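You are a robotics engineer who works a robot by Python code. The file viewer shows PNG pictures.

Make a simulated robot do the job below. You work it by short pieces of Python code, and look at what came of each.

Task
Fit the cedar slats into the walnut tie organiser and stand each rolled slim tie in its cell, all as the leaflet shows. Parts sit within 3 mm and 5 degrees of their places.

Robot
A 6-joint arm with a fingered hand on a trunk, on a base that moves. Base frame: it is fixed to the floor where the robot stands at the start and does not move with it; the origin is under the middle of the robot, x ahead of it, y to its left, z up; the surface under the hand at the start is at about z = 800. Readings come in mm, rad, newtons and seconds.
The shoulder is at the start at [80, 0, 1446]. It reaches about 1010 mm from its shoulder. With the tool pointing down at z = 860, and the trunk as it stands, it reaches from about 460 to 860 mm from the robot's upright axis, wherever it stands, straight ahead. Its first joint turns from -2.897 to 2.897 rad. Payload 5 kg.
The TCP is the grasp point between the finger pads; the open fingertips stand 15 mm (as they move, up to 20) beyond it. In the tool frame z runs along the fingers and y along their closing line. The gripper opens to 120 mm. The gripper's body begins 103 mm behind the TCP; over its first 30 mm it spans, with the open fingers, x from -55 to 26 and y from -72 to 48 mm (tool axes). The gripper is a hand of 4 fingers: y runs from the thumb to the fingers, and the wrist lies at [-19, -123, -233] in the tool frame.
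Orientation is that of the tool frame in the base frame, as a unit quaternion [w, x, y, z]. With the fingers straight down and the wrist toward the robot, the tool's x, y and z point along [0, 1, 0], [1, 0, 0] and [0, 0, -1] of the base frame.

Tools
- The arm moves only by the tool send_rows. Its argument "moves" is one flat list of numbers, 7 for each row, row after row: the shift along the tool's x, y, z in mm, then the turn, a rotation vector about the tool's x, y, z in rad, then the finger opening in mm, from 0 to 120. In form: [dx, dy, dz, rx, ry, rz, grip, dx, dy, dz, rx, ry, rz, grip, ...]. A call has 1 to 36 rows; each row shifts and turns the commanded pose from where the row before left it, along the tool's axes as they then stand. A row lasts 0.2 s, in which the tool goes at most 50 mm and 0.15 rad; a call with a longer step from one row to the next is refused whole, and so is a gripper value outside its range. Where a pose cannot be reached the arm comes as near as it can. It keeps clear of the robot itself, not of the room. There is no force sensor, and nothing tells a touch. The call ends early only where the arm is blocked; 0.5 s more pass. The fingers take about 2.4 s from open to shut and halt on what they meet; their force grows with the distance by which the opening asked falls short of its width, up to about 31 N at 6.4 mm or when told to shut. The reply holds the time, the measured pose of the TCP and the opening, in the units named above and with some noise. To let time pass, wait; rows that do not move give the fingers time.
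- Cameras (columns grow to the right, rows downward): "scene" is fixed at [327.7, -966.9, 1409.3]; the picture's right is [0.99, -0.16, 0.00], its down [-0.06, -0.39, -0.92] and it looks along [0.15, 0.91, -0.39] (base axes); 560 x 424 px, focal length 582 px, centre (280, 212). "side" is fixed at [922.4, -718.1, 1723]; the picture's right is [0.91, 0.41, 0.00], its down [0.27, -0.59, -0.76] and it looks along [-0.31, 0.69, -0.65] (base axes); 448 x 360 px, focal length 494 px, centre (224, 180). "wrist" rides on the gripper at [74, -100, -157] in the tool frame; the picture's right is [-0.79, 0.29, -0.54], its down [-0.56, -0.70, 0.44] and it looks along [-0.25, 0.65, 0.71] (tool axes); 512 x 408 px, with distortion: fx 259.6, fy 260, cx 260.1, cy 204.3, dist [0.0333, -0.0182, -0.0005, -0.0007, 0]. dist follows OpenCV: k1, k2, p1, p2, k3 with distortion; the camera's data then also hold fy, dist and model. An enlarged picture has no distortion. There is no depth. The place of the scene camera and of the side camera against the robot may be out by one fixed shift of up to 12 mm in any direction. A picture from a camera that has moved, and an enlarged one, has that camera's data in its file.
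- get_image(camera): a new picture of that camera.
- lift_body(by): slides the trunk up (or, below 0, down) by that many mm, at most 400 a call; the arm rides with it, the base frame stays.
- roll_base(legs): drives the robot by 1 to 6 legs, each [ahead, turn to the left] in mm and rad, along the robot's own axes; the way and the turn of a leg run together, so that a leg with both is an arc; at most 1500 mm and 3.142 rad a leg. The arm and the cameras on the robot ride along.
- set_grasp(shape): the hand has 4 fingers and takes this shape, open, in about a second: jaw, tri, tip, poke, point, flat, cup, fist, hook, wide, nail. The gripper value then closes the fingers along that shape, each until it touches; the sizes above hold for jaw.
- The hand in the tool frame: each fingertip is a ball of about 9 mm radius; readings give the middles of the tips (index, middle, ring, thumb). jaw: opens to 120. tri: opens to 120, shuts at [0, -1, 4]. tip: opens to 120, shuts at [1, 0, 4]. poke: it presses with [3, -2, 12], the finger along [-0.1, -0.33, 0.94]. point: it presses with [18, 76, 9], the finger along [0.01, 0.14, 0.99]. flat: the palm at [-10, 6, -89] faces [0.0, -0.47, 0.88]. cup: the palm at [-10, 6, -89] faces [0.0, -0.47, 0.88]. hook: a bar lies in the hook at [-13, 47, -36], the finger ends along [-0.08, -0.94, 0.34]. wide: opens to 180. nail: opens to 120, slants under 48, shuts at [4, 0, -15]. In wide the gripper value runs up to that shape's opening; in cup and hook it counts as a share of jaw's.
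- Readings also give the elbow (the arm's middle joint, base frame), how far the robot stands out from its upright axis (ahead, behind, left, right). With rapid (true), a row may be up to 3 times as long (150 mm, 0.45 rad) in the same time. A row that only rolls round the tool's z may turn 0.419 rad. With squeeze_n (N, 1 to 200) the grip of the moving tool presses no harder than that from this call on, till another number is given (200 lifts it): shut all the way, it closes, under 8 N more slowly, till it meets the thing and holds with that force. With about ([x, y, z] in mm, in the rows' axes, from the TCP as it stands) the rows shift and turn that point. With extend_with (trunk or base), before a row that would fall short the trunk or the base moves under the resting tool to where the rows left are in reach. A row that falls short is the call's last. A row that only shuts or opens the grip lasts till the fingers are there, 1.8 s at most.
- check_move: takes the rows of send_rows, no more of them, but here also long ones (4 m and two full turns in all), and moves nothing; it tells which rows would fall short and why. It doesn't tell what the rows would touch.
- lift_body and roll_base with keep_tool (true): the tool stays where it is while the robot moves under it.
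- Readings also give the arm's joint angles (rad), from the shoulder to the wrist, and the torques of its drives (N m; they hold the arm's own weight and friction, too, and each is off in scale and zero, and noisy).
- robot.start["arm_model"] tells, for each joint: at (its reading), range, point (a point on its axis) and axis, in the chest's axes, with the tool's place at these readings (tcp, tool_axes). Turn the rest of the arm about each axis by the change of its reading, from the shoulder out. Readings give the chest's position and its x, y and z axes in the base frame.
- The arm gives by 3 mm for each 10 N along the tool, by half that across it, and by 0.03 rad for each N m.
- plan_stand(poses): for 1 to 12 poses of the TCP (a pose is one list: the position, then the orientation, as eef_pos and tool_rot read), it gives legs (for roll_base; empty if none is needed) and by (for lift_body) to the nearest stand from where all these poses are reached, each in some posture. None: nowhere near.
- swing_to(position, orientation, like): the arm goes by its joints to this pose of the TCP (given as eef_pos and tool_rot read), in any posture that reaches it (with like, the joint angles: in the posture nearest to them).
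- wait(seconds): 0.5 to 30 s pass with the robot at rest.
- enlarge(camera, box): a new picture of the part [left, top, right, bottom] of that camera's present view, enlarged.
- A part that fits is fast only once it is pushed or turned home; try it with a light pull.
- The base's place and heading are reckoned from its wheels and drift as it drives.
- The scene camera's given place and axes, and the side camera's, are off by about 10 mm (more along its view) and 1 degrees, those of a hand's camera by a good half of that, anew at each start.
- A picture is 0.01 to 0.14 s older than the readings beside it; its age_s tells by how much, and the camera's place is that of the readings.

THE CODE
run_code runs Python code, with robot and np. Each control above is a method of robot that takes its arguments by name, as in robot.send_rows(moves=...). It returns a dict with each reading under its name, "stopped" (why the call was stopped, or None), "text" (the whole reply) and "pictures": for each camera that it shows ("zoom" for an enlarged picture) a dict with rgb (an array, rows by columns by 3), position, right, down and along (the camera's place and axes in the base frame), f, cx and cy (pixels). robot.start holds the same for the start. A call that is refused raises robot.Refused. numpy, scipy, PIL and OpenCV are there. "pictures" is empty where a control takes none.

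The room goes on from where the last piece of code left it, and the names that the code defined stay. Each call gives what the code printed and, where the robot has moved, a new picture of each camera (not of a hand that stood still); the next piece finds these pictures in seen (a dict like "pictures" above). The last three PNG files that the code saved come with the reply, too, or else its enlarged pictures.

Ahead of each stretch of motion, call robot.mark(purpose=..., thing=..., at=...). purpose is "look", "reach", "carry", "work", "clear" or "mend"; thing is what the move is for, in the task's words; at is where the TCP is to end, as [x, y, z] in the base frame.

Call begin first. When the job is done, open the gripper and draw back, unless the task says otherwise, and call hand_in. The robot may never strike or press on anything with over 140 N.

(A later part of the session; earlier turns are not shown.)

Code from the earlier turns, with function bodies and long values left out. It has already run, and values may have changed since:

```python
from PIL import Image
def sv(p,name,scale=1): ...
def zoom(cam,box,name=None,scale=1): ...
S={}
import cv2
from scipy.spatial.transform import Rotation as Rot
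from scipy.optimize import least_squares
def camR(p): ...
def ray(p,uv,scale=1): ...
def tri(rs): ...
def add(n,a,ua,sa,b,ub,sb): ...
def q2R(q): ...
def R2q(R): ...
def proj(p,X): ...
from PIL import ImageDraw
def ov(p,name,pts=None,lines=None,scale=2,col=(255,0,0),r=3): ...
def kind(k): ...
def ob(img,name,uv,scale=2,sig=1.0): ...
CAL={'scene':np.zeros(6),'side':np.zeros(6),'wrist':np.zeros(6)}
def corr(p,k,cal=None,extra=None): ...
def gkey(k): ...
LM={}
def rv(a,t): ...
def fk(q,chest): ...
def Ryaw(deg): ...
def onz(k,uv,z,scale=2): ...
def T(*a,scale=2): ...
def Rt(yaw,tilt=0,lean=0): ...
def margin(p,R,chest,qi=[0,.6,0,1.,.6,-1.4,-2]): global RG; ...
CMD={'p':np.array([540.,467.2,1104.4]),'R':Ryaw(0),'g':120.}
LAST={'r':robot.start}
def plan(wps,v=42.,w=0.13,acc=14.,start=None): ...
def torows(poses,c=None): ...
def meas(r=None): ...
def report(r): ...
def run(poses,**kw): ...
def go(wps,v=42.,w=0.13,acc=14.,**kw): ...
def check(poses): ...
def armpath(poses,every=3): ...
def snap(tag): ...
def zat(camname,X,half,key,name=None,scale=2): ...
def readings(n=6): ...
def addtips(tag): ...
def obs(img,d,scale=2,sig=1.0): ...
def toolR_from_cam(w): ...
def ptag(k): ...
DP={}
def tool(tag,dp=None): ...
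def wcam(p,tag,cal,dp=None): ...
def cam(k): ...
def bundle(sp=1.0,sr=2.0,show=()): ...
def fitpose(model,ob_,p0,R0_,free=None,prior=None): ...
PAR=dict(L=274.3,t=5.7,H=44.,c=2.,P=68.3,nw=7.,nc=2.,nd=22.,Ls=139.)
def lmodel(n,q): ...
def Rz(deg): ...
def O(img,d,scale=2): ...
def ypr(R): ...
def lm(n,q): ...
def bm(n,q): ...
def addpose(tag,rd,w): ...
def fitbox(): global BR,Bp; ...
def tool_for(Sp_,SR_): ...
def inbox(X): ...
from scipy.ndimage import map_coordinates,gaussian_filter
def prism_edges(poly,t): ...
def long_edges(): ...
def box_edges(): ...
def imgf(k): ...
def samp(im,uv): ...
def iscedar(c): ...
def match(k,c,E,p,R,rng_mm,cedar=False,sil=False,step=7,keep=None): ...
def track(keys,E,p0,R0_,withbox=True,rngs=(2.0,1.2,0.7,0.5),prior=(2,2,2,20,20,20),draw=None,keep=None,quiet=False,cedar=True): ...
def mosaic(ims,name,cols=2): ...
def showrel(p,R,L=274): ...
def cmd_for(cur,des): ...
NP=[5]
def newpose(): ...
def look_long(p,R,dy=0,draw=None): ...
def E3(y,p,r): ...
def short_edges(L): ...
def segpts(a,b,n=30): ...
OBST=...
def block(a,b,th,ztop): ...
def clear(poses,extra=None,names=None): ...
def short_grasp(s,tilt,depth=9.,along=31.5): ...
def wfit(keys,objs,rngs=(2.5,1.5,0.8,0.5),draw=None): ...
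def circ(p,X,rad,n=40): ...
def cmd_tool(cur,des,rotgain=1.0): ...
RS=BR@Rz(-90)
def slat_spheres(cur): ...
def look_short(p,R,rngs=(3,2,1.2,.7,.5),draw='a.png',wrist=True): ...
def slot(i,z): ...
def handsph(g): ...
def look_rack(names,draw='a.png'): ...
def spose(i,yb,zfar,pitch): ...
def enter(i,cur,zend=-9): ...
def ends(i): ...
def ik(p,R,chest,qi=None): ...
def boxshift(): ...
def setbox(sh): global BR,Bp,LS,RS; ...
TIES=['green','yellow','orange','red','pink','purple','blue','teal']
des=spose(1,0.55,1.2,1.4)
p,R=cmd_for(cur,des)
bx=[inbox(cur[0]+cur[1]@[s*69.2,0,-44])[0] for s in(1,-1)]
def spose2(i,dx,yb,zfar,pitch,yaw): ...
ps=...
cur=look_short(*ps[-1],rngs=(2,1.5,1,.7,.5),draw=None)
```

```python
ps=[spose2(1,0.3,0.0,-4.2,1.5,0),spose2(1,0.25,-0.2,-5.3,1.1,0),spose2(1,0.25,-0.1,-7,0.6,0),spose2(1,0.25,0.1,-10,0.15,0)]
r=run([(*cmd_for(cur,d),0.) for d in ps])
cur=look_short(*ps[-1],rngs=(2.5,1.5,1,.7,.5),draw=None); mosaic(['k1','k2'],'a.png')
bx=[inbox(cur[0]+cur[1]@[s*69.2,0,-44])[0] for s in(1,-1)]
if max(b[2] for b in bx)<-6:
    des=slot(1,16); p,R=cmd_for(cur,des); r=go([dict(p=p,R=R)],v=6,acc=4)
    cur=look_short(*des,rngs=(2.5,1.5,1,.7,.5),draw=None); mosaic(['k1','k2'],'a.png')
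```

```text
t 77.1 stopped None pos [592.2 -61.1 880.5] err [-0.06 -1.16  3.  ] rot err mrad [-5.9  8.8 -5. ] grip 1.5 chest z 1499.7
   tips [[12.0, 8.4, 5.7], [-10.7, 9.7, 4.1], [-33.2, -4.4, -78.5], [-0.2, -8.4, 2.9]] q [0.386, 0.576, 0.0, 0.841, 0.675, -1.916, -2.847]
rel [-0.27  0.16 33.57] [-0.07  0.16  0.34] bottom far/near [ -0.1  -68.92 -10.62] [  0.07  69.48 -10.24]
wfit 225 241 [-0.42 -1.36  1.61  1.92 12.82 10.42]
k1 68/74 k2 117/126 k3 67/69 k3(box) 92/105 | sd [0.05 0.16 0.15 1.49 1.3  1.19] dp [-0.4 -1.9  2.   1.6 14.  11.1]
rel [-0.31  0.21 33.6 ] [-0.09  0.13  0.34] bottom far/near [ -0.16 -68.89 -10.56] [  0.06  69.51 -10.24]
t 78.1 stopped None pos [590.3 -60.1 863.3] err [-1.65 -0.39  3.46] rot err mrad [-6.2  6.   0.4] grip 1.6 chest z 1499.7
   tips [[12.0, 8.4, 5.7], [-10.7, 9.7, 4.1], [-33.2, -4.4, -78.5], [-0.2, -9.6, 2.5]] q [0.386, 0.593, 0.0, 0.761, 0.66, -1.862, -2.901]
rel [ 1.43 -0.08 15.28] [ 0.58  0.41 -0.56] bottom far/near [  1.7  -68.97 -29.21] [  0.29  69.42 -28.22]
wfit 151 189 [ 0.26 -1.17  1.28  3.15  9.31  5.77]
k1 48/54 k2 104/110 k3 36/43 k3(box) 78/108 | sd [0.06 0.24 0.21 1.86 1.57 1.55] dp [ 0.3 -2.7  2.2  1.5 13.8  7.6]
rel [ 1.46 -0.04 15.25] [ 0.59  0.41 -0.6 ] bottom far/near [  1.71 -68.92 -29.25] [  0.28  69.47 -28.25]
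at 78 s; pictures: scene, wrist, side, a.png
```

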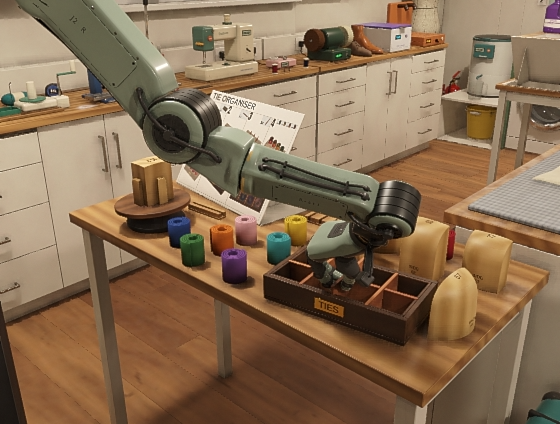

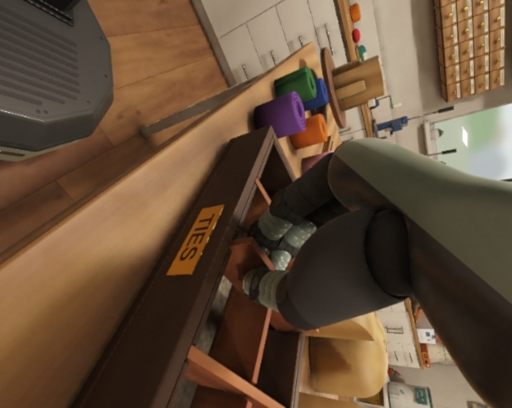

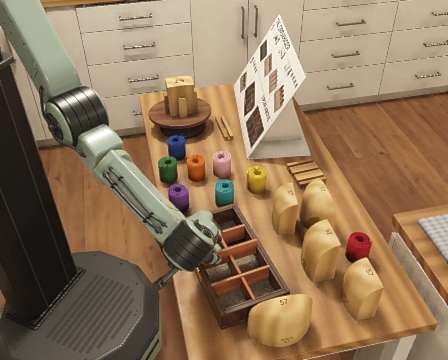

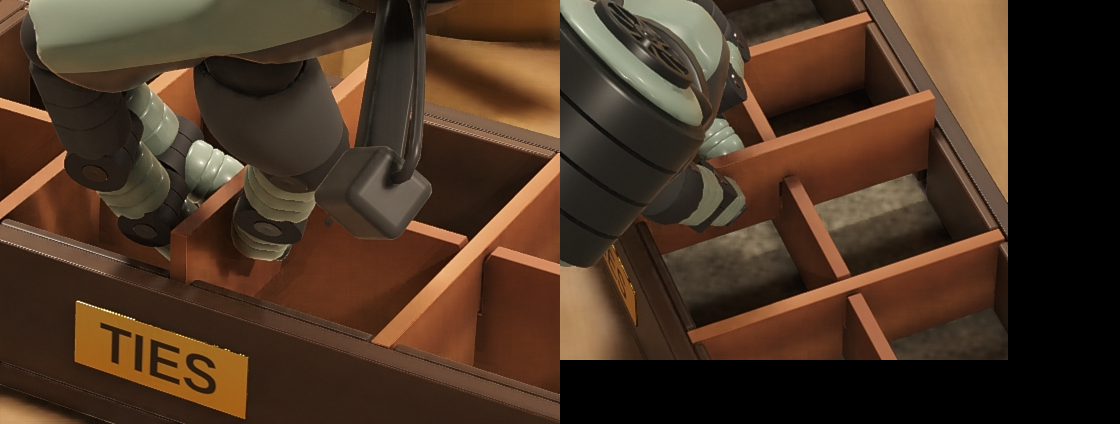

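```python
p=CMD['p']+BR@[-0.6,0,-15.2]
r=go([dict(p=p)],v=6,acc=4); ends(1); print(r['joint torques'])
```

```text
t 79.2 stopped None pos [590.6 -59.9 848.7] err [-1.8   0.21  4.06] rot err mrad [-8.   5.2  0. ] grip 1.8 chest z 1499.7
   tips [[12.0, 8.4, 5.7], [-10.7, 9.7, 4.1], [-33.2, -4.4, -78.5], [-0.2, -9.6, 2.5]] q [0.386, 0.625, 0.0, 0.656, 0.648, -1.806, -2.946]
[-0.61, 23.99, -1.11, 9.52, 0.33, -0.49, 0.27]
at 79 s; pictures: scene, wrist, side, a.png
```

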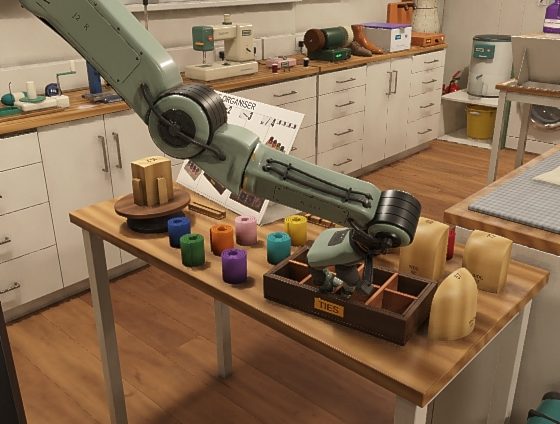

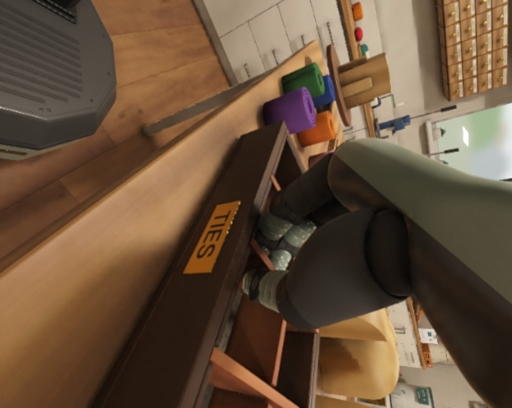

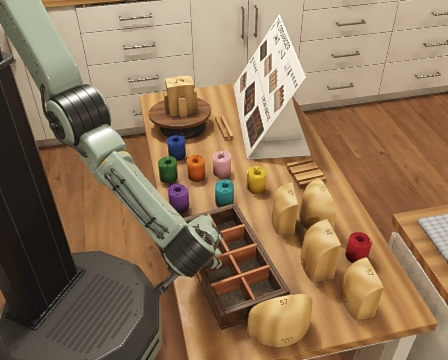

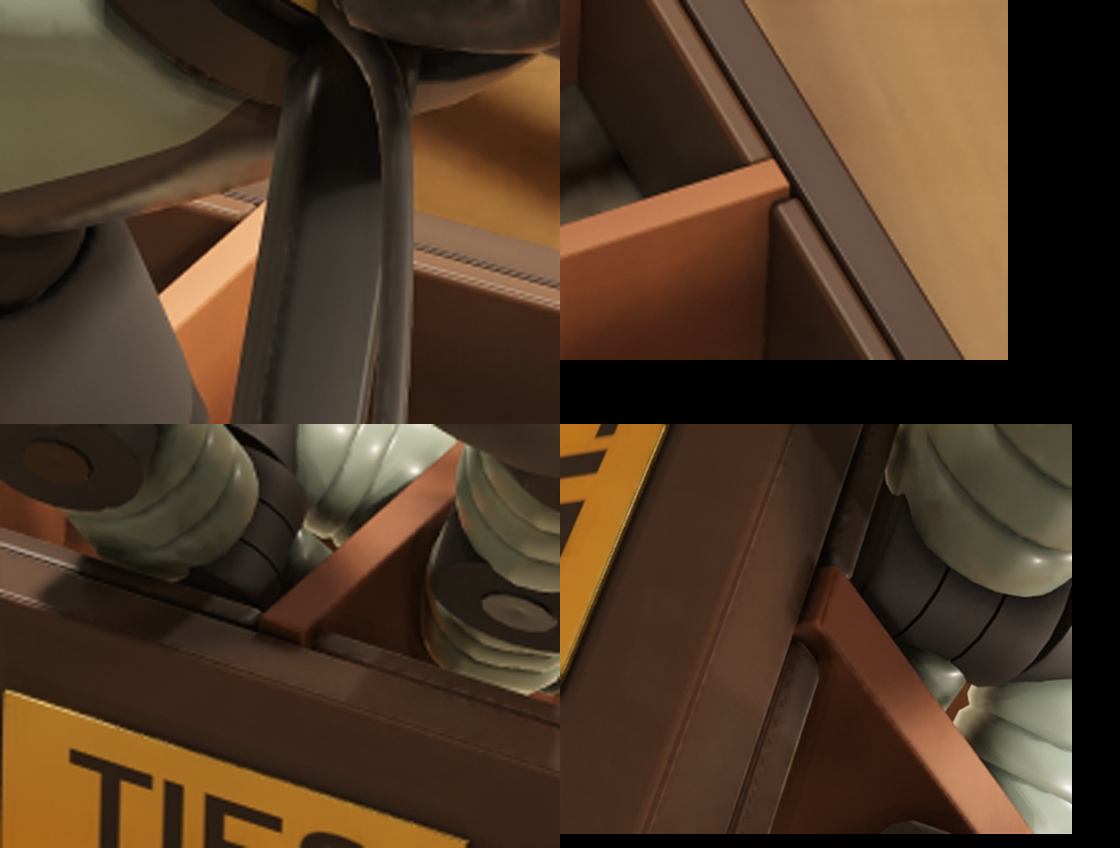

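```python
p0=CMD['p'].copy()
robot.mark(purpose='clear',thing='short cedar slat',at=list(map(float,p0+[0,0,45])))
r=run([(p0+[0,0,-1],CMD['R'],0.),(p0+[0,0,-1],CMD['R'],12.)]); ends(1)
def rect(k,c,half=30,res=6,R=np.eye(3)):
    g=(np.arange(2*half*res)+.5)/res-half; X,Y=np.meshgrid(g,-g); P=c+np.stack([X,Y,0*X],-1).reshape(-1,3)@R.T
    return samp(S[k]['rgb'].astype(float),proj(cam(k),P).reshape(len(g),len(g),2)).clip(0,255).astype(np.uint8)
ims=[Image.fromarray(rect(k,LM['yellow'])) for k in['yel_w','yellow_sd','yellow_sc']]
# leaflet: view from above, rectified by the outer corners
src=np.float32([[775,338],[651,640],[1019,819]])/2
S['fa']=zoom('wrist',[0,0,512,408])
print(LM['yellow'],LM['faTL'],LM['faBL'],LM['faBR'])
ex=LM['faBR']-LM['faBL']; ey=LM['faTL']-LM['faBL']; print(np.linalg.norm(ex)/np.linalg.norm(ey),PAR['a']/PAR['b'])
gx=(np.arange(294*3)+.5)/(294*3); gy=1-(np.arange(158*3)+.5)/(158*3); U,V=np.meshgrid(gx,gy)
P=LM['faBL']+U[...,None]*ex+V[...,None]*ey
im=Image.fromarray((samp(S['h1_sc']['rgb'].astype(float),proj(cam('h1_sc'),P.reshape(-1,3)).reshape(*U.shape,2))*1.8).clip(0,255).astype(np.uint8)); d=ImageDraw.Draw(im)
for x in(-102,-34,34,102):
    for y in(-34,34):
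        u,v=(147+x)*3,(79+y)*3; d.line([u-6,v,u+6,v],fill='white'); d.line([u,v-6,u,v+6],fill='white'); d.ellipse([u-72,v-72,u+72,v+72],outline='white')
im.save('c.png'); mosaic(ims,'b.png',3)
```

```text
t 80.6 stopped None pos [590.8 -59.9 847.5] err [-1.6   0.21  3.86] rot err mrad [-9.2  2.   1.9] grip 13.1 chest z 1499.7
   tips [[11.5, 15.3, 4.1], [-10.9, 13.6, 3.6], [-32.5, -6.7, -74.1], [-0.2, -16.1, 3.8]] q [0.386, 0.625, 0.0, 0.651, 0.646, -1.803, -2.948]
[566.18 254.68 860.3 ] [462.75 519.69 893.08] [430.73 501.35 829.61] [497.72 382.51 829.7 ]
1.8582641659294132 1.862830189514889
at 81 s; pictures: scene, wrist, side, a.png, c.png, b.png
```

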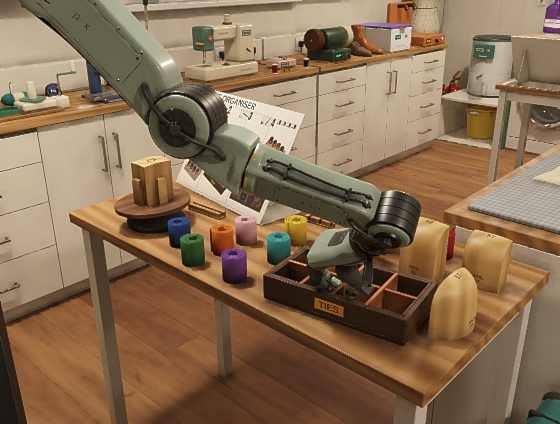

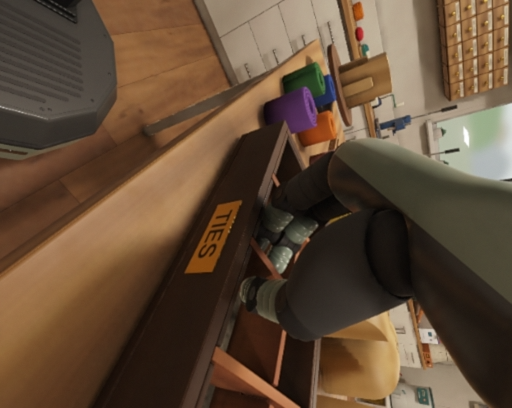

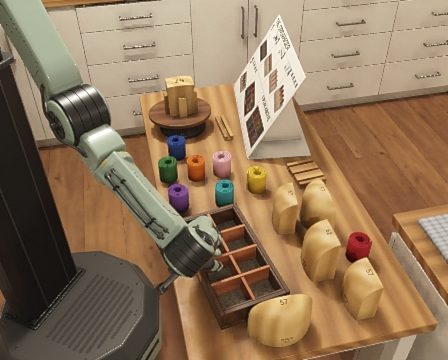

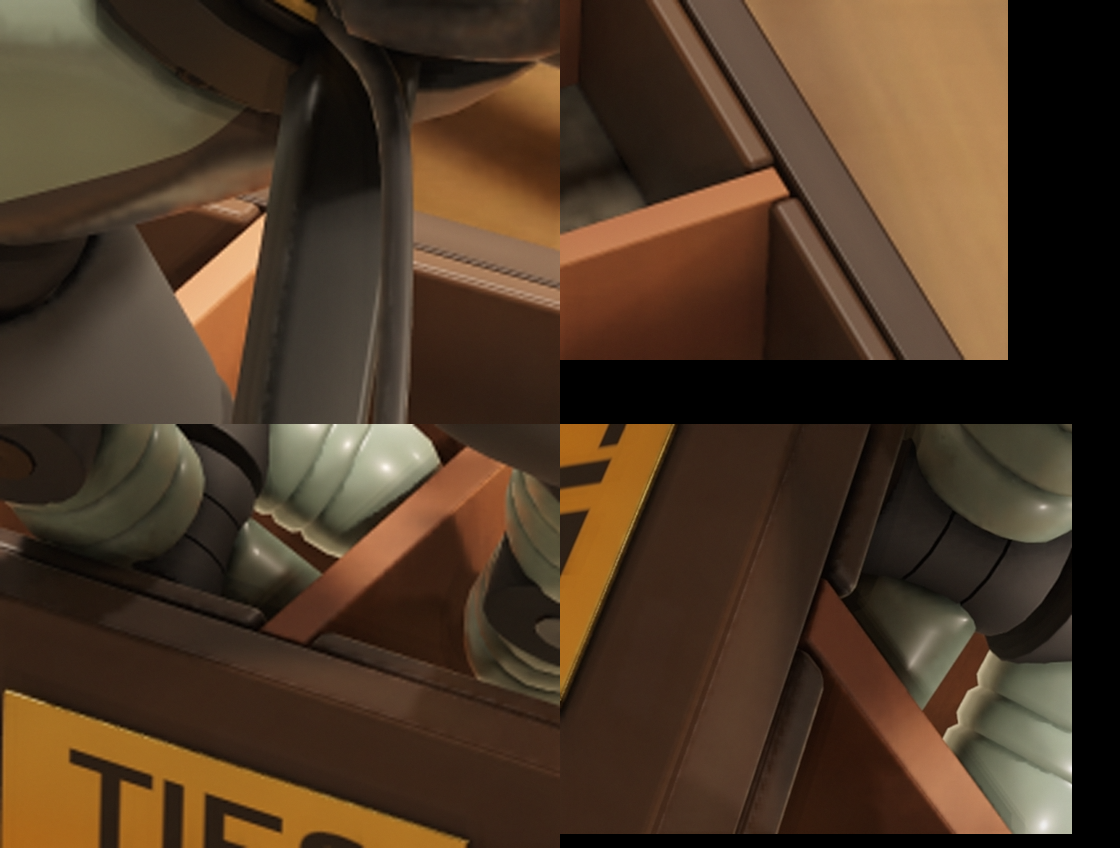

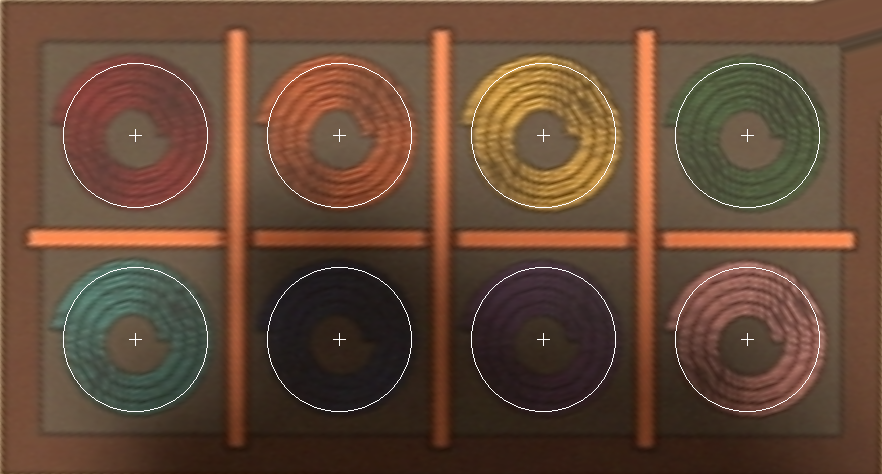

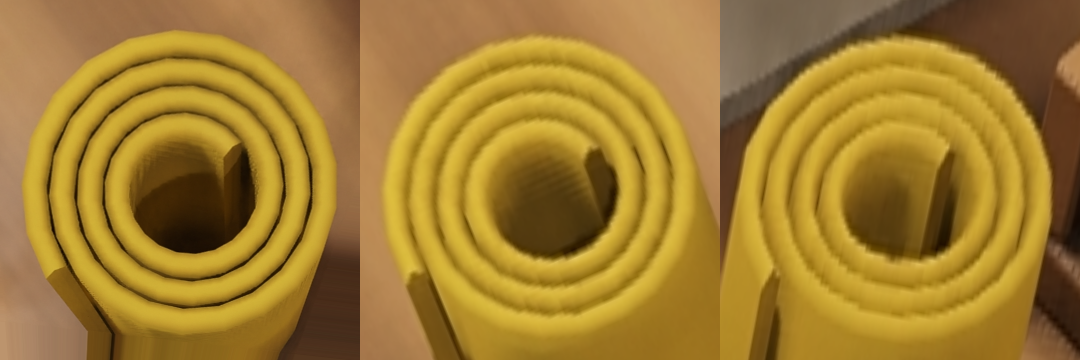

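```python
from scipy.optimize import minimize
PITCH=4.55
def spiral(k,c,rng=4,hand=1,pitch=None,mask=None):
    pitch=pitch or PITCH; half=30;res=3
    im=rect(k,c,half,res).astype(float).sum(2); im=np.log(im+30); im=im-gaussian_filter(im,2.0*res); im=np.clip(im,-.25,.25)
    g=(np.arange(2*half*res)+.5)/res-half; X,Y=np.meshgrid(g,-g)
    def Z(d):
        x,y=X-d[0],Y-d[1]; r_=np.hypot(x,y); w=np.clip(r_-10.5,0,1)*np.clip(22-r_,0,1)
        if mask is not None: w=w*mask
        return (im*w*np.exp(-1j*(2*np.pi*r_/pitch-hand*np.arctan2(y,x)))).sum()/w.sum()
    gs=np.arange(-rng,rng+.01,.8); b=max(((abs(Z((x,y))),x,y) for x in gs for y in gs))
    s=minimize(lambda d:-abs(Z(d)),b[1:],method='Nelder-Mead',options=dict(xatol=.03,fatol=1e-5,initial_simplex=np.array(b[1:])+[[0,0],[.4,0],[0,.4]]))
    z=Z(s.x); return c+[s.x[0],s.x[1],0],np.degrees(np.angle(z))*hand,abs(z)
for pt in(4.3,4.45,4.6,4.75): print(pt,spiral('yel_w',LM['yellow'],pitch=pt))
for n in TIES:
    a=spiral(n+'_sd',LM[n]); b=spiral(n+'_sc',LM[n]); m=spiral(n+'_sd',LM[n],hand=-1)
    X,e=tri([ray(cam(n+'_sd'),proj(cam(n+'_sd'),a[0])[0]),ray(cam(n+'_sc'),proj(cam(n+'_sc'),b[0])[0])])
    print(n,a[0],round(a[1]),round(a[2],3),'|',b[0],round(b[1]),round(b[2],3),'| mirror',round(m[2],3),'| tri',X,round(e[0],2))
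mosaic([Image.fromarray(rect(n+'_sd',LM[n],32,4)) for n in TIES],'a.png',4)
```

```text
4.3 (array([567.25, 253.47, 860.3 ]), np.float64(-101.07190774454038), np.float64(0.1009943936637423))
4.45 (array([567.24, 253.48, 860.3 ]), np.float64(-53.006443201282494), np.float64(0.10507110033434855))
4.6 (array([567.22, 253.5 , 860.3 ]), np.float64(-8.299850898556505), np.float64(0.10700272966618454))
4.75 (array([567.21, 253.49, 860.3 ]), np.float64(33.451420459053566), np.float64(0.10704501153811519))
green [324.23 194.2  860.5 ] 22 0.107 | [323.79 193.93 860.5 ] 21 0.101 | mirror 0.057 | tri [323.83 194.76 860.05] 0.07
yellow [567.  252.9 860.3] -23 0.092 | [566.67 252.53 860.3 ] -24 0.071 | mirror 0.049 | tri [566.84 253.33 859.93] 0.01
orange [391.02 232.31 860.11] -68 0.096 | [390.79 232.38 860.11] -70 0.086 | mirror 0.05 | tri [390.84 232.57 859.95] 0.08
red [874.87 122.72 862.54] 140 0.091 | [873.86 118.22 862.54] -45 0.022 | mirror 0.048 | tri [875.39 122.96 861.1 ] 1.02
pink [450.15 277.26 860.55] -135 0.084 | [449.62 276.84 860.55] -136 0.069 | mirror 0.045 | tri [449.78 278.   859.99] 0.07
purple [405.32 103.9  860.34] 166 0.099 | [404.87 103.67 860.34] 165 0.093 | mirror 0.052 | tri [404.97 104.41 859.9 ] 0.08
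blue [294.68 293.5  860.22] -163 0.089 | [294.5  293.69 860.22] -165 0.08 | mirror 0.05 | tri [294.54 293.67 860.16] 0.08
teal [510.38 168.1  860.53] 103 0.1 | [509.77 167.64 860.53] 103 0.087 | mirror 0.054 | tri [510.01 168.83 859.9 ] 0.07
at 81 s; pictures: a.png
```

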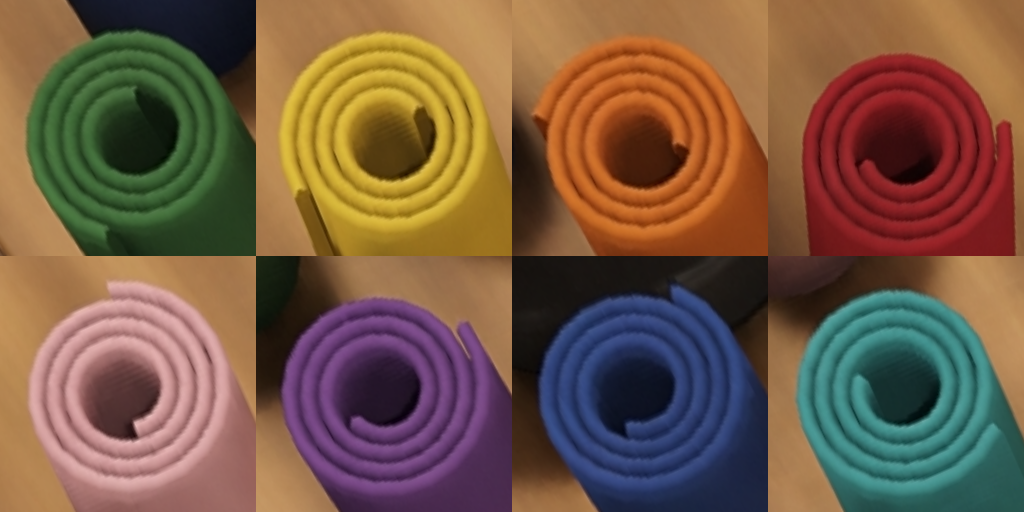

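```python
TP={}
for n in TIES:
    c=LM[n].copy(); c[2]=860.0
    a=spiral(n+'_sd',c+([1.5,-4.5,0] if n=='red' else [0,0,0])); TP[n]=[a[0],a[1]]
    if n!='red': b=spiral(n+'_sc',c); TP[n]=[(a[0]+b[0])/2,(a[1]+b[1])/2]
print({n:(v[0].round(1).tolist(),round(v[1],1)) for n,v in TP.items()})
def dial(im,cx,cy,res,angs,r0=6,r1=31):
    d=ImageDraw.Draw(im)
    for a in angs:
        u=np.array([np.cos(np.radians(a)),-np.sin(np.radians(a))]); d.line([tuple([cx,cy]+u*res*r0),tuple([cx,cy]+u*res*r1)],fill=(0,255,255))
    return im
ims=[]
for k in['yel_w','yellow_sd']:
    c=spiral(k,TP['yellow'][0])[0]; ims.append(dial(Image.fromarray(rect(k,c,32,8)),256,256,8,[40,212.3]))
for k,n in[('orange_sd','orange'),('purple_sd','purple')]:
    y=TP[n][1]+63.4; ims.append(dial(Image.fromarray(rect(k,TP[n][0],32,8)),256,256,8,[y,y+172.3]))
for cx,cy in[(34,34),(102,-34)]:
    g=(np.arange(512)+.5)/8-32; X,Y=np.meshgrid(g,-g); P=LM['faBL']+((X+cx+147)/294)[...,None]*ex+((Y+cy+79)/158)[...,None]*ey
    ims.append(dial(Image.fromarray((samp(S['g_scene' if cy>0 else 'h1_sc']['rgb'].astype(float),proj(cam('g_scene' if cy>0 else 'h1_sc'),P.reshape(-1,3)).reshape(512,512,2))*1.6).clip(0,255).astype(np.uint8)),256,256,8,[0,172.3]))
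mosaic(ims,'a.png',3)
```

```text
{'green': ([323.8, 194.9, 860.0], np.float64(20.3)), 'yellow': ([566.8, 253.2, 860.0], np.float64(-24.1)), 'orange': ([390.9, 232.5, 860.0], np.float64(-68.9)), 'red': ([874.7, 125.2, 860.0], np.float64(136.5)), 'pink': ([449.8, 278.0, 860.0], np.float64(-136.4)), 'purple': ([405.0, 104.3, 860.0], np.float64(164.5)), 'blue': ([294.5, 294.0, 860.0], np.float64(-164.9)), 'teal': ([510.0, 168.7, 860.0], np.float64(102.0))}
at 81 s; pictures: a.png
```

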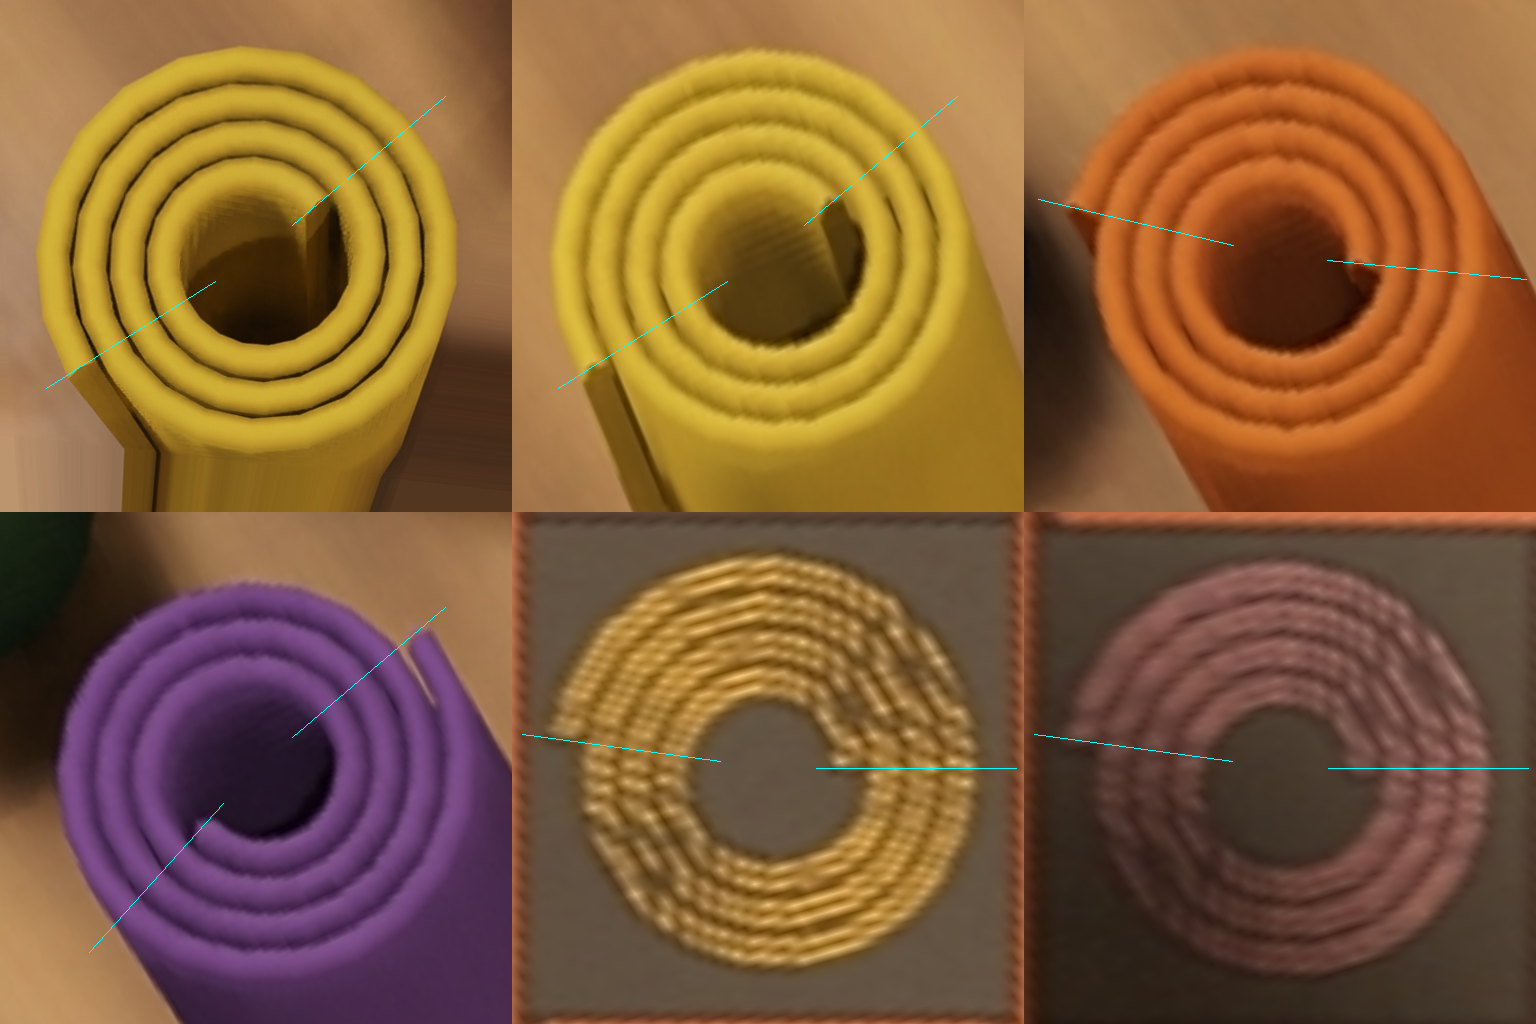

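```python
PH_T=ypr(BR)[0]-180-63.4
CELL={'green':(-102,-34.2),'yellow':(-34,-34.2),'orange':(34,-34.2),'red':(102,-34.2),'pink':(-102,34.2),'purple':(-34,34.2),'blue':(34,34.2),'teal':(102,34.2)}
def cell(n,z=17.): return Bp+BR@[CELL[n][0]+0.15,CELL[n][1]+0.1,z]
def wrap(a): return (a+180)%360-180
def seed(p,yaw):
    az=np.degrees(np.arctan2(p[1],p[0]-80)); d=np.radians(wrap(yaw-az)); return [-np.radians(az),0.2,0,1.7,0.6*np.sin(d),-1.5,-1.2*d if abs(d)<1.2 else -np.sign(d)*(1.44+.6*(abs(d)-1.2))]
for n,opts,dzs in[('green',[105,115],[55]),('yellow',[95,105],[55]),('orange',[70,85],[55]),('red',[-15,-25],[-70,-100,0,55]),('pink',[-27,62],[0,55]),('purple',[-4,5],[0,55]),('blue',[30,-56],[0,55,100]),('teal',[-69,-55],[55,100])]:
    D=wrap(PH_T-TP[n][1])
    for y in opts:
        for dz in dzs:
            out=[]
            for p,yy in[(TP[n][0]+[0,0,-3],y),(TP[n][0]+[0,0,80],y),(cell(n,95),y+D),(cell(n,14),y+D)]:
                m=margin(p,Ryaw(yy),np.array([0.7,-0.3,1445.5+dz]),seed(p,yy)); out.append('X' if m[1]>1 else '%.2f/%.2f/%.2f'%tuple(m[0][[1,3,5]]))
            print(n,'pick',y,'place',round(y+D),'dz',dz,out)
```

```text
green pick 105 place -22 dz 55 ['-0.19/1.86/-1.65', '-0.16/2.08/-1.84', '0.34/1.50/-1.22', '0.34/1.27/-0.99']
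green pick 115 place -12 dz 55 ['-0.13/1.81/-1.75', '-0.11/2.03/-1.94', '0.34/1.50/-1.20', '0.33/1.28/-0.97']
yellow pick 95 place 12 dz 55 ['0.40/1.13/-1.44', '0.40/1.39/-1.64', '0.25/1.64/-1.28', '0.23/1.43/-1.06']
yellow pick 105 place 22 dz 55 ['0.47/1.02/-1.51', '0.45/1.29/-1.71', '0.28/1.60/-1.33', '0.26/1.38/-1.11']
orange pick 70 place 32 dz 55 ['-0.18/1.86/-1.25', '-0.16/2.08/-1.47', '0.18/1.74/-1.41', '0.15/1.53/-1.20']
orange pick 85 place 47 dz 55 ['-0.11/1.79/-1.41', '-0.08/2.01/-1.62', '0.24/1.65/-1.52', '0.23/1.43/-1.32']
red pick -15 place 102 dz -70 ['0.94/0.53/-0.90', '0.90/0.84/-1.17', '0.48/1.66/-2.20', '0.41/1.53/-2.04']
red pick -15 place 102 dz -100 ['0.91/0.68/-1.01', '0.91/0.91/-1.24', '0.52/1.70/-2.25', '0.43/1.58/-2.10']
red pick -15 place 102 dz 0 ['X', '0.92/0.60/-0.95', '0.42/1.55/-2.07', '0.38/1.36/-1.90']
red pick -15 place 102 dz 55 ['X', 'X', '0.39/1.43/-1.95', '0.39/1.20/-1.76']
red pick -25 place 92 dz -70 ['1.03/0.33/-0.89', '0.94/0.77/-1.20', '0.44/1.74/-2.13', '0.36/1.60/-1.97']
red pick -25 place 92 dz -100 ['0.96/0.57/-1.04', '0.95/0.84/-1.27', '0.47/1.78/-2.18', '0.39/1.66/-2.03']
red pick -25 place 92 dz 0 ['X', '0.98/0.47/-0.97', '0.37/1.62/-1.99', '0.33/1.44/-1.82']
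red pick -25 place 92 dz 55 ['X', 'X', '0.34/1.51/-1.88', '0.33/1.28/-1.69']
pink pick -27 place 3 dz 0 ['0.07/1.76/-1.66', '0.12/1.95/-1.85', '0.32/1.71/-1.41', '0.27/1.53/-1.20']
pink pick -27 place 3 dz 55 ['0.06/1.61/-1.53', '0.08/1.83/-1.72', '0.28/1.59/-1.27', '0.27/1.37/-1.04']
pink pick 62 place 92 dz 0 ['-0.03/1.86/-1.31', '0.03/2.05/-1.54', '0.78/0.90/-1.91', '0.84/0.55/-1.67']
pink pick 62 place 92 dz 55 ['-0.04/1.71/-1.16', '-0.01/1.93/-1.39', '0.80/0.70/-1.76', 'X']
purple pick -4 place 85 dz 0 ['-0.39/2.18/-1.22', '-0.34/2.39/-1.48', '0.55/1.33/-1.98', '0.53/1.13/-1.80']
purple pick -4 place 85 dz 55 ['-0.39/2.02/-1.07', '-0.38/2.25/-1.31', '0.53/1.20/-1.86', '0.55/0.93/-1.66']
purple pick 5 place 94 dz 0 ['-0.40/2.19/-1.16', '-0.35/2.40/-1.43', '0.59/1.25/-2.04', '0.58/1.04/-1.85']
purple pick 5 place 94 dz 55 ['-0.40/2.03/-1.00', '-0.39/2.26/-1.25', '0.58/1.12/-1.91', '0.61/0.81/-1.70']
blue pick 30 place 88 dz 0 ['-0.33/2.13/-1.26', '-0.27/2.34/-1.51', '0.41/1.57/-2.05', '0.37/1.38/-1.88']
blue pick 30 place 88 dz 55 ['-0.33/1.98/-1.10', '-0.31/2.21/-1.34', '0.38/1.45/-1.94', '0.37/1.22/-1.75']
blue pick 30 place 88 dz 100 ['-0.32/1.84/-0.98', '-0.33/2.09/-1.21', '0.37/1.33/-1.84', '0.39/1.05/-1.63']
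blue pick -56 place 2 dz 0 ['0.07/1.75/-2.16', '0.12/1.94/-2.35', '0.04/2.07/-1.48', '-0.02/1.89/-1.24']
blue pick -56 place 2 dz 55 ['0.06/1.60/-2.03', '0.08/1.82/-2.22', '-0.00/1.96/-1.32', '-0.03/1.75/-1.08']
blue pick -56 place 2 dz 100 ['0.07/1.46/-1.91', '0.07/1.71/-2.12', '-0.03/1.85/-1.19', '-0.03/1.61/-0.95']
teal pick -69 place 82 dz 55 ['0.20/1.43/-1.78', '0.21/1.65/-1.97', '0.20/1.71/-1.90', '0.18/1.50/-1.72']
teal pick -69 place 82 dz 100 ['0.21/1.28/-1.67', '0.20/1.54/-1.87', '0.18/1.60/-1.80', '0.19/1.35/-1.61']
teal pick -55 place 96 dz 55 ['0.12/1.53/-1.66', '0.14/1.75/-1.85', '0.27/1.61/-2.02', '0.25/1.40/-1.83']
teal pick -55 place 96 dz 100 ['0.13/1.38/-1.55', '0.12/1.64/-1.74', '0.25/1.50/-1.92', '0.26/1.25/-1.72']
at 81 s; pictures: none, as the robot has not moved
```

```python
CMD['R']=Rot.from_rotvec(np.array([-6.6,3.8,-2.5])/1000).as_matrix()@CMD['R']; CMD['p']=CMD['p']+[-1.2,-0.6,3.8]
def cyl(c,rad=27.6,h=60):
    t=np.linspace(0,2*np.pi,48,endpoint=False); return np.array([[c[0]+q*np.cos(a),c[1]+q*np.sin(a),c[2]-z] for a in t for q,z in[(rad,0),(rad,5),(rad,15),(rad,30),(18,0),(8,0)]])
for n in TIES: OBST[n]=cyl(TP[n][0])
p0=CMD['p'].copy()
path=plan([dict(p=p0+[0,0,42],v=22,r=14),dict(p=[545,-5,925],R=Rt(118,-12))],v=45)
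clear(path); rr=robot.check_move(moves=torows(path)); print(rr['text'][:200])
if 'every row' in rr['text']:
    r=run(path)
    robot.mark(purpose='reach',thing='green tie',at=list(map(float,TP['green'][0])))
    r=robot.set_grasp(shape='tip'); CMD['g']=120.; report(r)
    gR=Ryaw(108); gp=TP['green'][0]+[0,0,-2.7]
    path=plan([dict(p=gp+[25,-25,55],R=gR,g=66,r=30),dict(p=gp+[0,0,26],v=20)],v=45); check(path+[(gp,gR,66)])
```

```text
clearance {}
every row is in reach
fingertips at the last pose, as now bent (base frame): [[528.0, 3.0, 918.0], [548.0, 13.0, 923.0], [563.0, -3.0, 1004.0], [553.0, -19.0, 922.0]]
t 82.7 stopped None pos [544.8  -5.1 924.2] err [-0.2 -0.1 -0.8] rot err mrad [-1.9 -1.6 -3.4] grip 13.2 chest z 1499.7
   tips [[10.5, 14.7, 5.6], [-11.7, 14.7, 4.3], [-33.5, -7.5, -66.1], [-0.2, -16.1, 3.8]] q [0.251, 0.337, 0.0, 1.431, 0.665, -2.012, -2.162]
t 83.6 stopped None pos [544.8  -5.  924.3] err [-0.2  0.  -0.7] rot err mrad [ 0.3 -3.1 -1.3] grip 112.0 chest z 1499.7
   tips [[0.9, 66.0, 4.2], [-11.8, -4.1, -53.6], [-33.5, -7.5, -66.1], [0.2, -69.8, 1.9]] q [0.251, 0.337, 0.0, 1.429, 0.665, -2.011, -2.164]
12 rows: every row is in reach
fingertips at the last pose, as now bent (base frame): [[303.0, 259.0, 854.0], [336.0, 195.0, 912.0], [358.0, 197.0, 923.0], [345.0, 129.0, 855.0]]
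at 84 s; pictures: scene, wrist, side
```

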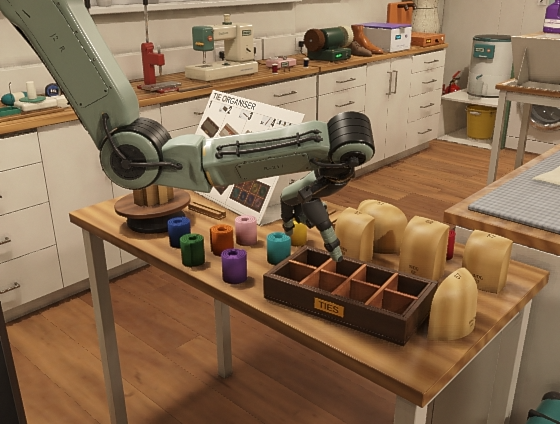

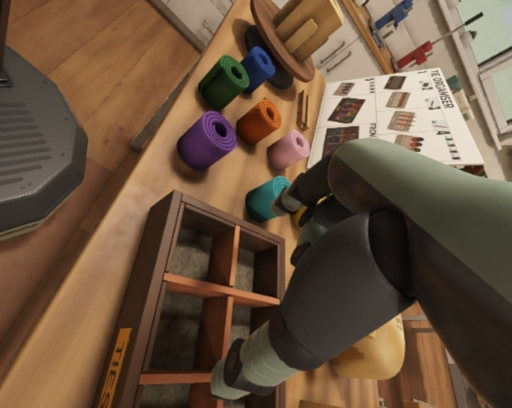

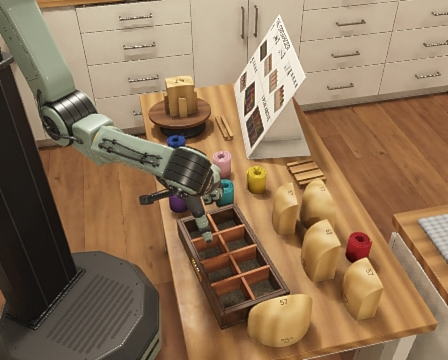

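```python
def handsph(g):
    o=g/2; Sx=[]
    def cap(a,b,r): Sx.extend([np.r_[p,r] for p in np.linspace(a,b,5)])
    f=min(g/120,1)
    cap((0,-9.5-o,3.5),(0,-21.6-o*.72,-26),10.5); cap((0,-21.6-o*.72,-26),(0,-39-o*.35,-66),13); cap((0,-39-o*.35,-66),(0,-50,-115),19)
    cap((1,9.5+o,4.5),(3,24+o*.72,-8-8*f),10); cap((3,24+o*.72,-8-8*f),(6,38+o*.45,-35-10*f),11); cap((6,38+o*.45,-35-10*f),(12,36,-95),13)
    cap((-12,-4,-34),(-14,28,-34),11); cap((-14,28,-34),(-12,36,-95),13)
    cap((-33,-8,-48),(-40,22,-42),11); cap((-40,22,-42),(-36,32,-95),13)
    for x in(-38,-15,8): cap((x,30,-105),(x,-55,-145),20)
    cap((-15,-70,-160),(-19,-123,-233),48)
    return np.r_[np.array(Sx),[[74,-100,-157,24],[60,-105,-185,18]]]
clear(path); r=run(path)
def colmask(im,n):
    hsv=cv2.cvtColor(im,cv2.COLOR_RGB2HSV).astype(float); h,s,v=hsv[...,0]*2,hsv[...,1]/255,hsv[...,2]
    h0,dh,s0={'green':(115,32,.36),'yellow':(50,9,.62),'orange':(22,9,.72),'red':(350,16,.62),'pink':(352,22,.18),'purple':(290,28,.35),'blue':(222,22,.4),'teal':(172,22,.4)}[n]
    m=((np.abs(wrap(h-h0))<dh)&(s>s0)&(v>18)).astype(np.uint8)
    m=cv2.morphologyEx(m,cv2.MORPH_CLOSE,np.ones((7,7),np.uint8)); return cv2.erode(m,np.ones((3,3),np.uint8)).astype(float)
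def spiral2(k,c,n,rng=4,R=np.eye(3)):
    half=30;res=3; rgb=rect(k,c,half,res,R); mk=colmask(rgb,n)
    im=np.log(rgb.astype(float).sum(2)+30); im=(im-gaussian_filter(im*mk,2.0*res)/(gaussian_filter(mk,2.0*res)+1e-3)); im=np.clip(im,-.25,.25)
    g=(np.arange(2*half*res)+.5)/res-half; X,Y=np.meshgrid(g,-g); sel=mk>0; X,Y,I=X[sel],Y[sel],im[sel]; tot=np.pi*(21.5**2-11**2)*res*res
    def Z(d,cov=False):
        x,y=X-d[0],Y-d[1]; r_=np.hypot(x,y); w=np.clip(r_-10.5,0,1)*np.clip(22-r_,0,1)
        if cov: return w.sum()/tot
        return (I*w*np.exp(-1j*(2*np.pi*r_/PITCH-np.arctan2(y,x)))).sum()/tot
    gs=np.arange(-rng,rng+.01,.8); b=max(((abs(Z((x,y))),x,y) for x in gs for y in gs))
    s=minimize(lambda d:-abs(Z(d)),b[1:],method='Nelder-Mead',options=dict(xatol=.03,fatol=1e-5,initial_simplex=np.array(b[1:])+[[0,0],[.4,0],[0,.4]]))
    z=Z(s.x); cv=Z(s.x,True); return c+R@[s.x[0],s.x[1],0],np.degrees(np.angle(z)),abs(z)/max(cv,.05),cv
def wzoom(X,key,mm=40):
    t=str(NP[0]-1); w=robot.get_image(camera='wrist')['pictures']['wrist']; c=wcam(w,t,CAL); v=(X-c['position'])@camR(c)
    if v[2]<30: return False
    x,y=v[:2]/v[2]; r2=x*x+y*y; f=1+0.0333*r2-0.0182*r2*r2; u,vv=260.1+259.6*x*f,204.3+260*y*f; h=max(43,259.6*mm/v[2]*1.25)
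    if not(15<u<497 and 15<vv<393) or r2>1.6: return False
    u=np.clip(u,h,512-h); vv=np.clip(vv,h*.8,408-h*.8); S[key]=zoom('wrist',[int(u-h),int(vv-h*.8),int(u+h),int(vv+h*.8)]); return True
def hand_vs_ties(names):
    t=newpose(); DP[t]=np.zeros(6); Ob=[]
    for n in names:
        if wzoom(TP[n][0],'w_'+n):
            c,ph,a,cv=spiral2('w_'+n,TP[n][0],n); print(' ',n,(c-TP[n][0]).round(1),round(wrap(ph-TP[n][1]),1),round(a,3),round(cv,2))
            if a>0.055 and cv>0.45: Ob.append(('w_'+n,TP[n][0],proj(cam('w_'+n),c)[0]))
    def res(x): return np.concatenate([(proj(wcam(S[k],t,CAL,x),X)[0]-uv)/(S[k]['f']/np.linalg.norm(X-S[k]['position'])*0.35) for k,X,uv in Ob]+[x/[1,1,.8,4,4,4]])
    DP[t]=least_squares(res,np.zeros(6)).x; tp,tR=tool(t)
    tips=tp+np.array(LAST['r']['fingertips'])@tR.T
    print('dp',DP[t],'true-cmd',tp-CMD['p'],(Rot.from_matrix(tR@CMD['R'].T).as_rotvec()*1000).round(1)); print('index, thumb vs tie (hand axes)',((tips[[0,3]]-TP[names[0]][0])@Ryaw(np.degrees(np.arctan2(tR[1,1],tR[0,1])))).round(1).tolist())
    return tp,tR
tp,tR=hand_vs_ties(['green','blue','orange','purple'])
zat('scene',tp,30,'k1'); mosaic(['k1','w_green'],'a.png')
```

```text
clearance {'green': (14, 10), 'orange': (44, 8), 'purple': (40, 7), 'blue': (28, 10)}
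t 86.3 stopped None pos [323.1 193.6 882.6] err [-0.73 -1.26 -0.7 ] rot err mrad [-2.  -0.3  1. ] grip 65.3 chest z 1499.7
   tips [[0.3, 42.7, 4.7], [-11.8, -4.9, -56.4], [-32.7, -8.0, -64.7], [0.5, -43.2, 4.0]] q [-0.271, -0.169, 0.0, 1.923, 0.656, -1.744, -1.496]
  green [-0.5 -1.7  0. ] -2.8 0.116 1.0
  blue [-1.2 -1.4  0. ] 6.4 0.115 0.59
  orange [4. 4. 0.] 68.9 0.0 0.0
dp [ 0.61  1.31  0.18 -0.38 -0.48 -2.91] true-cmd [-1.    0.28 -0.48] [ 1.7 -1.6 -1.5]
index, thumb vs tie (hand axes) [[1.2, 43.3, -18.2], [1.4, -42.6, -18.8]]
at 86 s; pictures: scene, wrist, side, a.png
```

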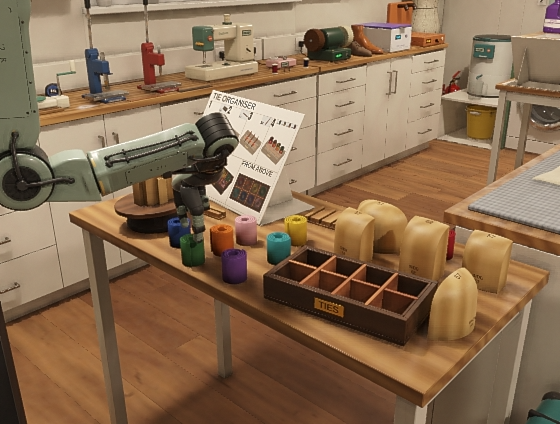

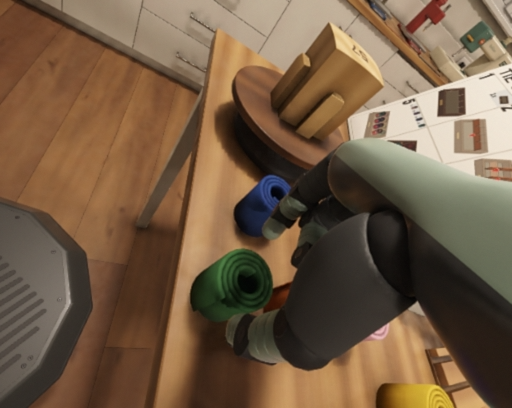

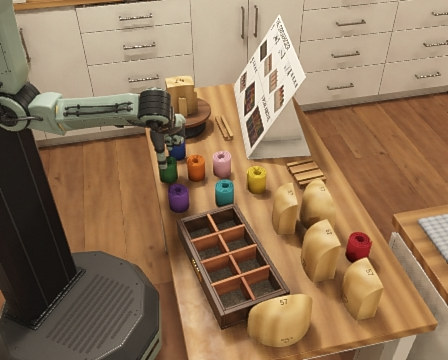

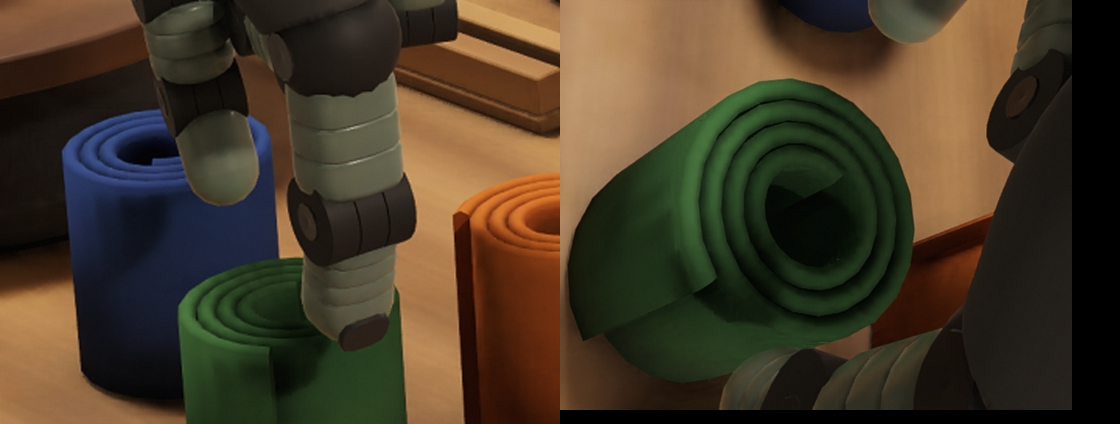

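```python
def down_to(n,tp,tR,depth=6.6):
    tips=tp+np.array(LAST['r']['fingertips'])@tR.T; mid=tips[[0,3]].mean(0)
    p=CMD['p']+TP[n][0]+[0,0,-depth]-mid
    return go([dict(p=p+[0,0,15],r=4),dict(p=p)],v=12,acc=6)
r=down_to('green',tp,tR)
tp,tR=hand_vs_ties(['green','blue'])
r=run([(CMD['p'],CMD['R'],0.)],squeeze_n=7)
zat('scene',tp+[0,0,-20],30,'k1'); t=newpose(); DP[t]=DP[str(int(t)-1)].copy(); wzoom(TP['green'][0],'k2'); zat('side',tp+[0,0,-20],30,'k3')
for k in['k1','k2','k3']:
    c,ph,a,cv=spiral2(k,TP['green'][0],'green'); print(k,(c-TP['green'][0]).round(1),round(wrap(ph-TP['green'][1]),1),round(a,3),round(cv,2))
mosaic(['k1','k2'],'a.png')
```

```text
t 87.4 stopped None pos [323.2 194.7 857.7] err [-1.93 -0.23 -0.53] rot err mrad [0. 0. 1.] grip 65.5 chest z 1499.7
   tips [[0.3, 42.7, 4.7], [-11.8, -4.9, -56.4], [-32.7, -8.0, -64.7], [0.5, -43.2, 4.0]] q [-0.271, -0.166, 0.0, 1.85, 0.653, -1.686, -1.539]
  green [-1.9 -0.6  0. ] 0.9 0.109 0.97
  blue [-2.5 -0.8  0. ] 17.0 0.114 0.54
dp [ 1.88  0.41  0.19  0.04  0.07 -3.66] true-cmd [-0.47  1.58  0.06] [ 3.3 -0.3 -1.9]
index, thumb vs tie (hand axes) [[-1.0, 44.0, 6.3], [-0.8, -41.9, 5.8]]
t 88.9 stopped None pos [323.  194.6 857.8] err [-2.13 -0.33 -0.43] rot err mrad [0. 0. 1.] grip 47.5 chest z 1499.7
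   tips [[0.2, 33.2, 5.5], [-11.5, -3.9, -61.8], [-33.3, -8.2, -70.7], [-0.5, -34.6, 3.8]] q [-0.271, -0.168, 0.0, 1.85, 0.653, -1.686, -1.539]
k1 [-0.6  0.3  0. ] 40.6 0.082 0.48
k2 [ 0.1 -0.3  0. ] -1.6 0.106 0.93
k3 [ 0.8 -0.3  0. ] 19.8 0.081 0.5
at 89 s; pictures: scene, wrist, side, a.png
```

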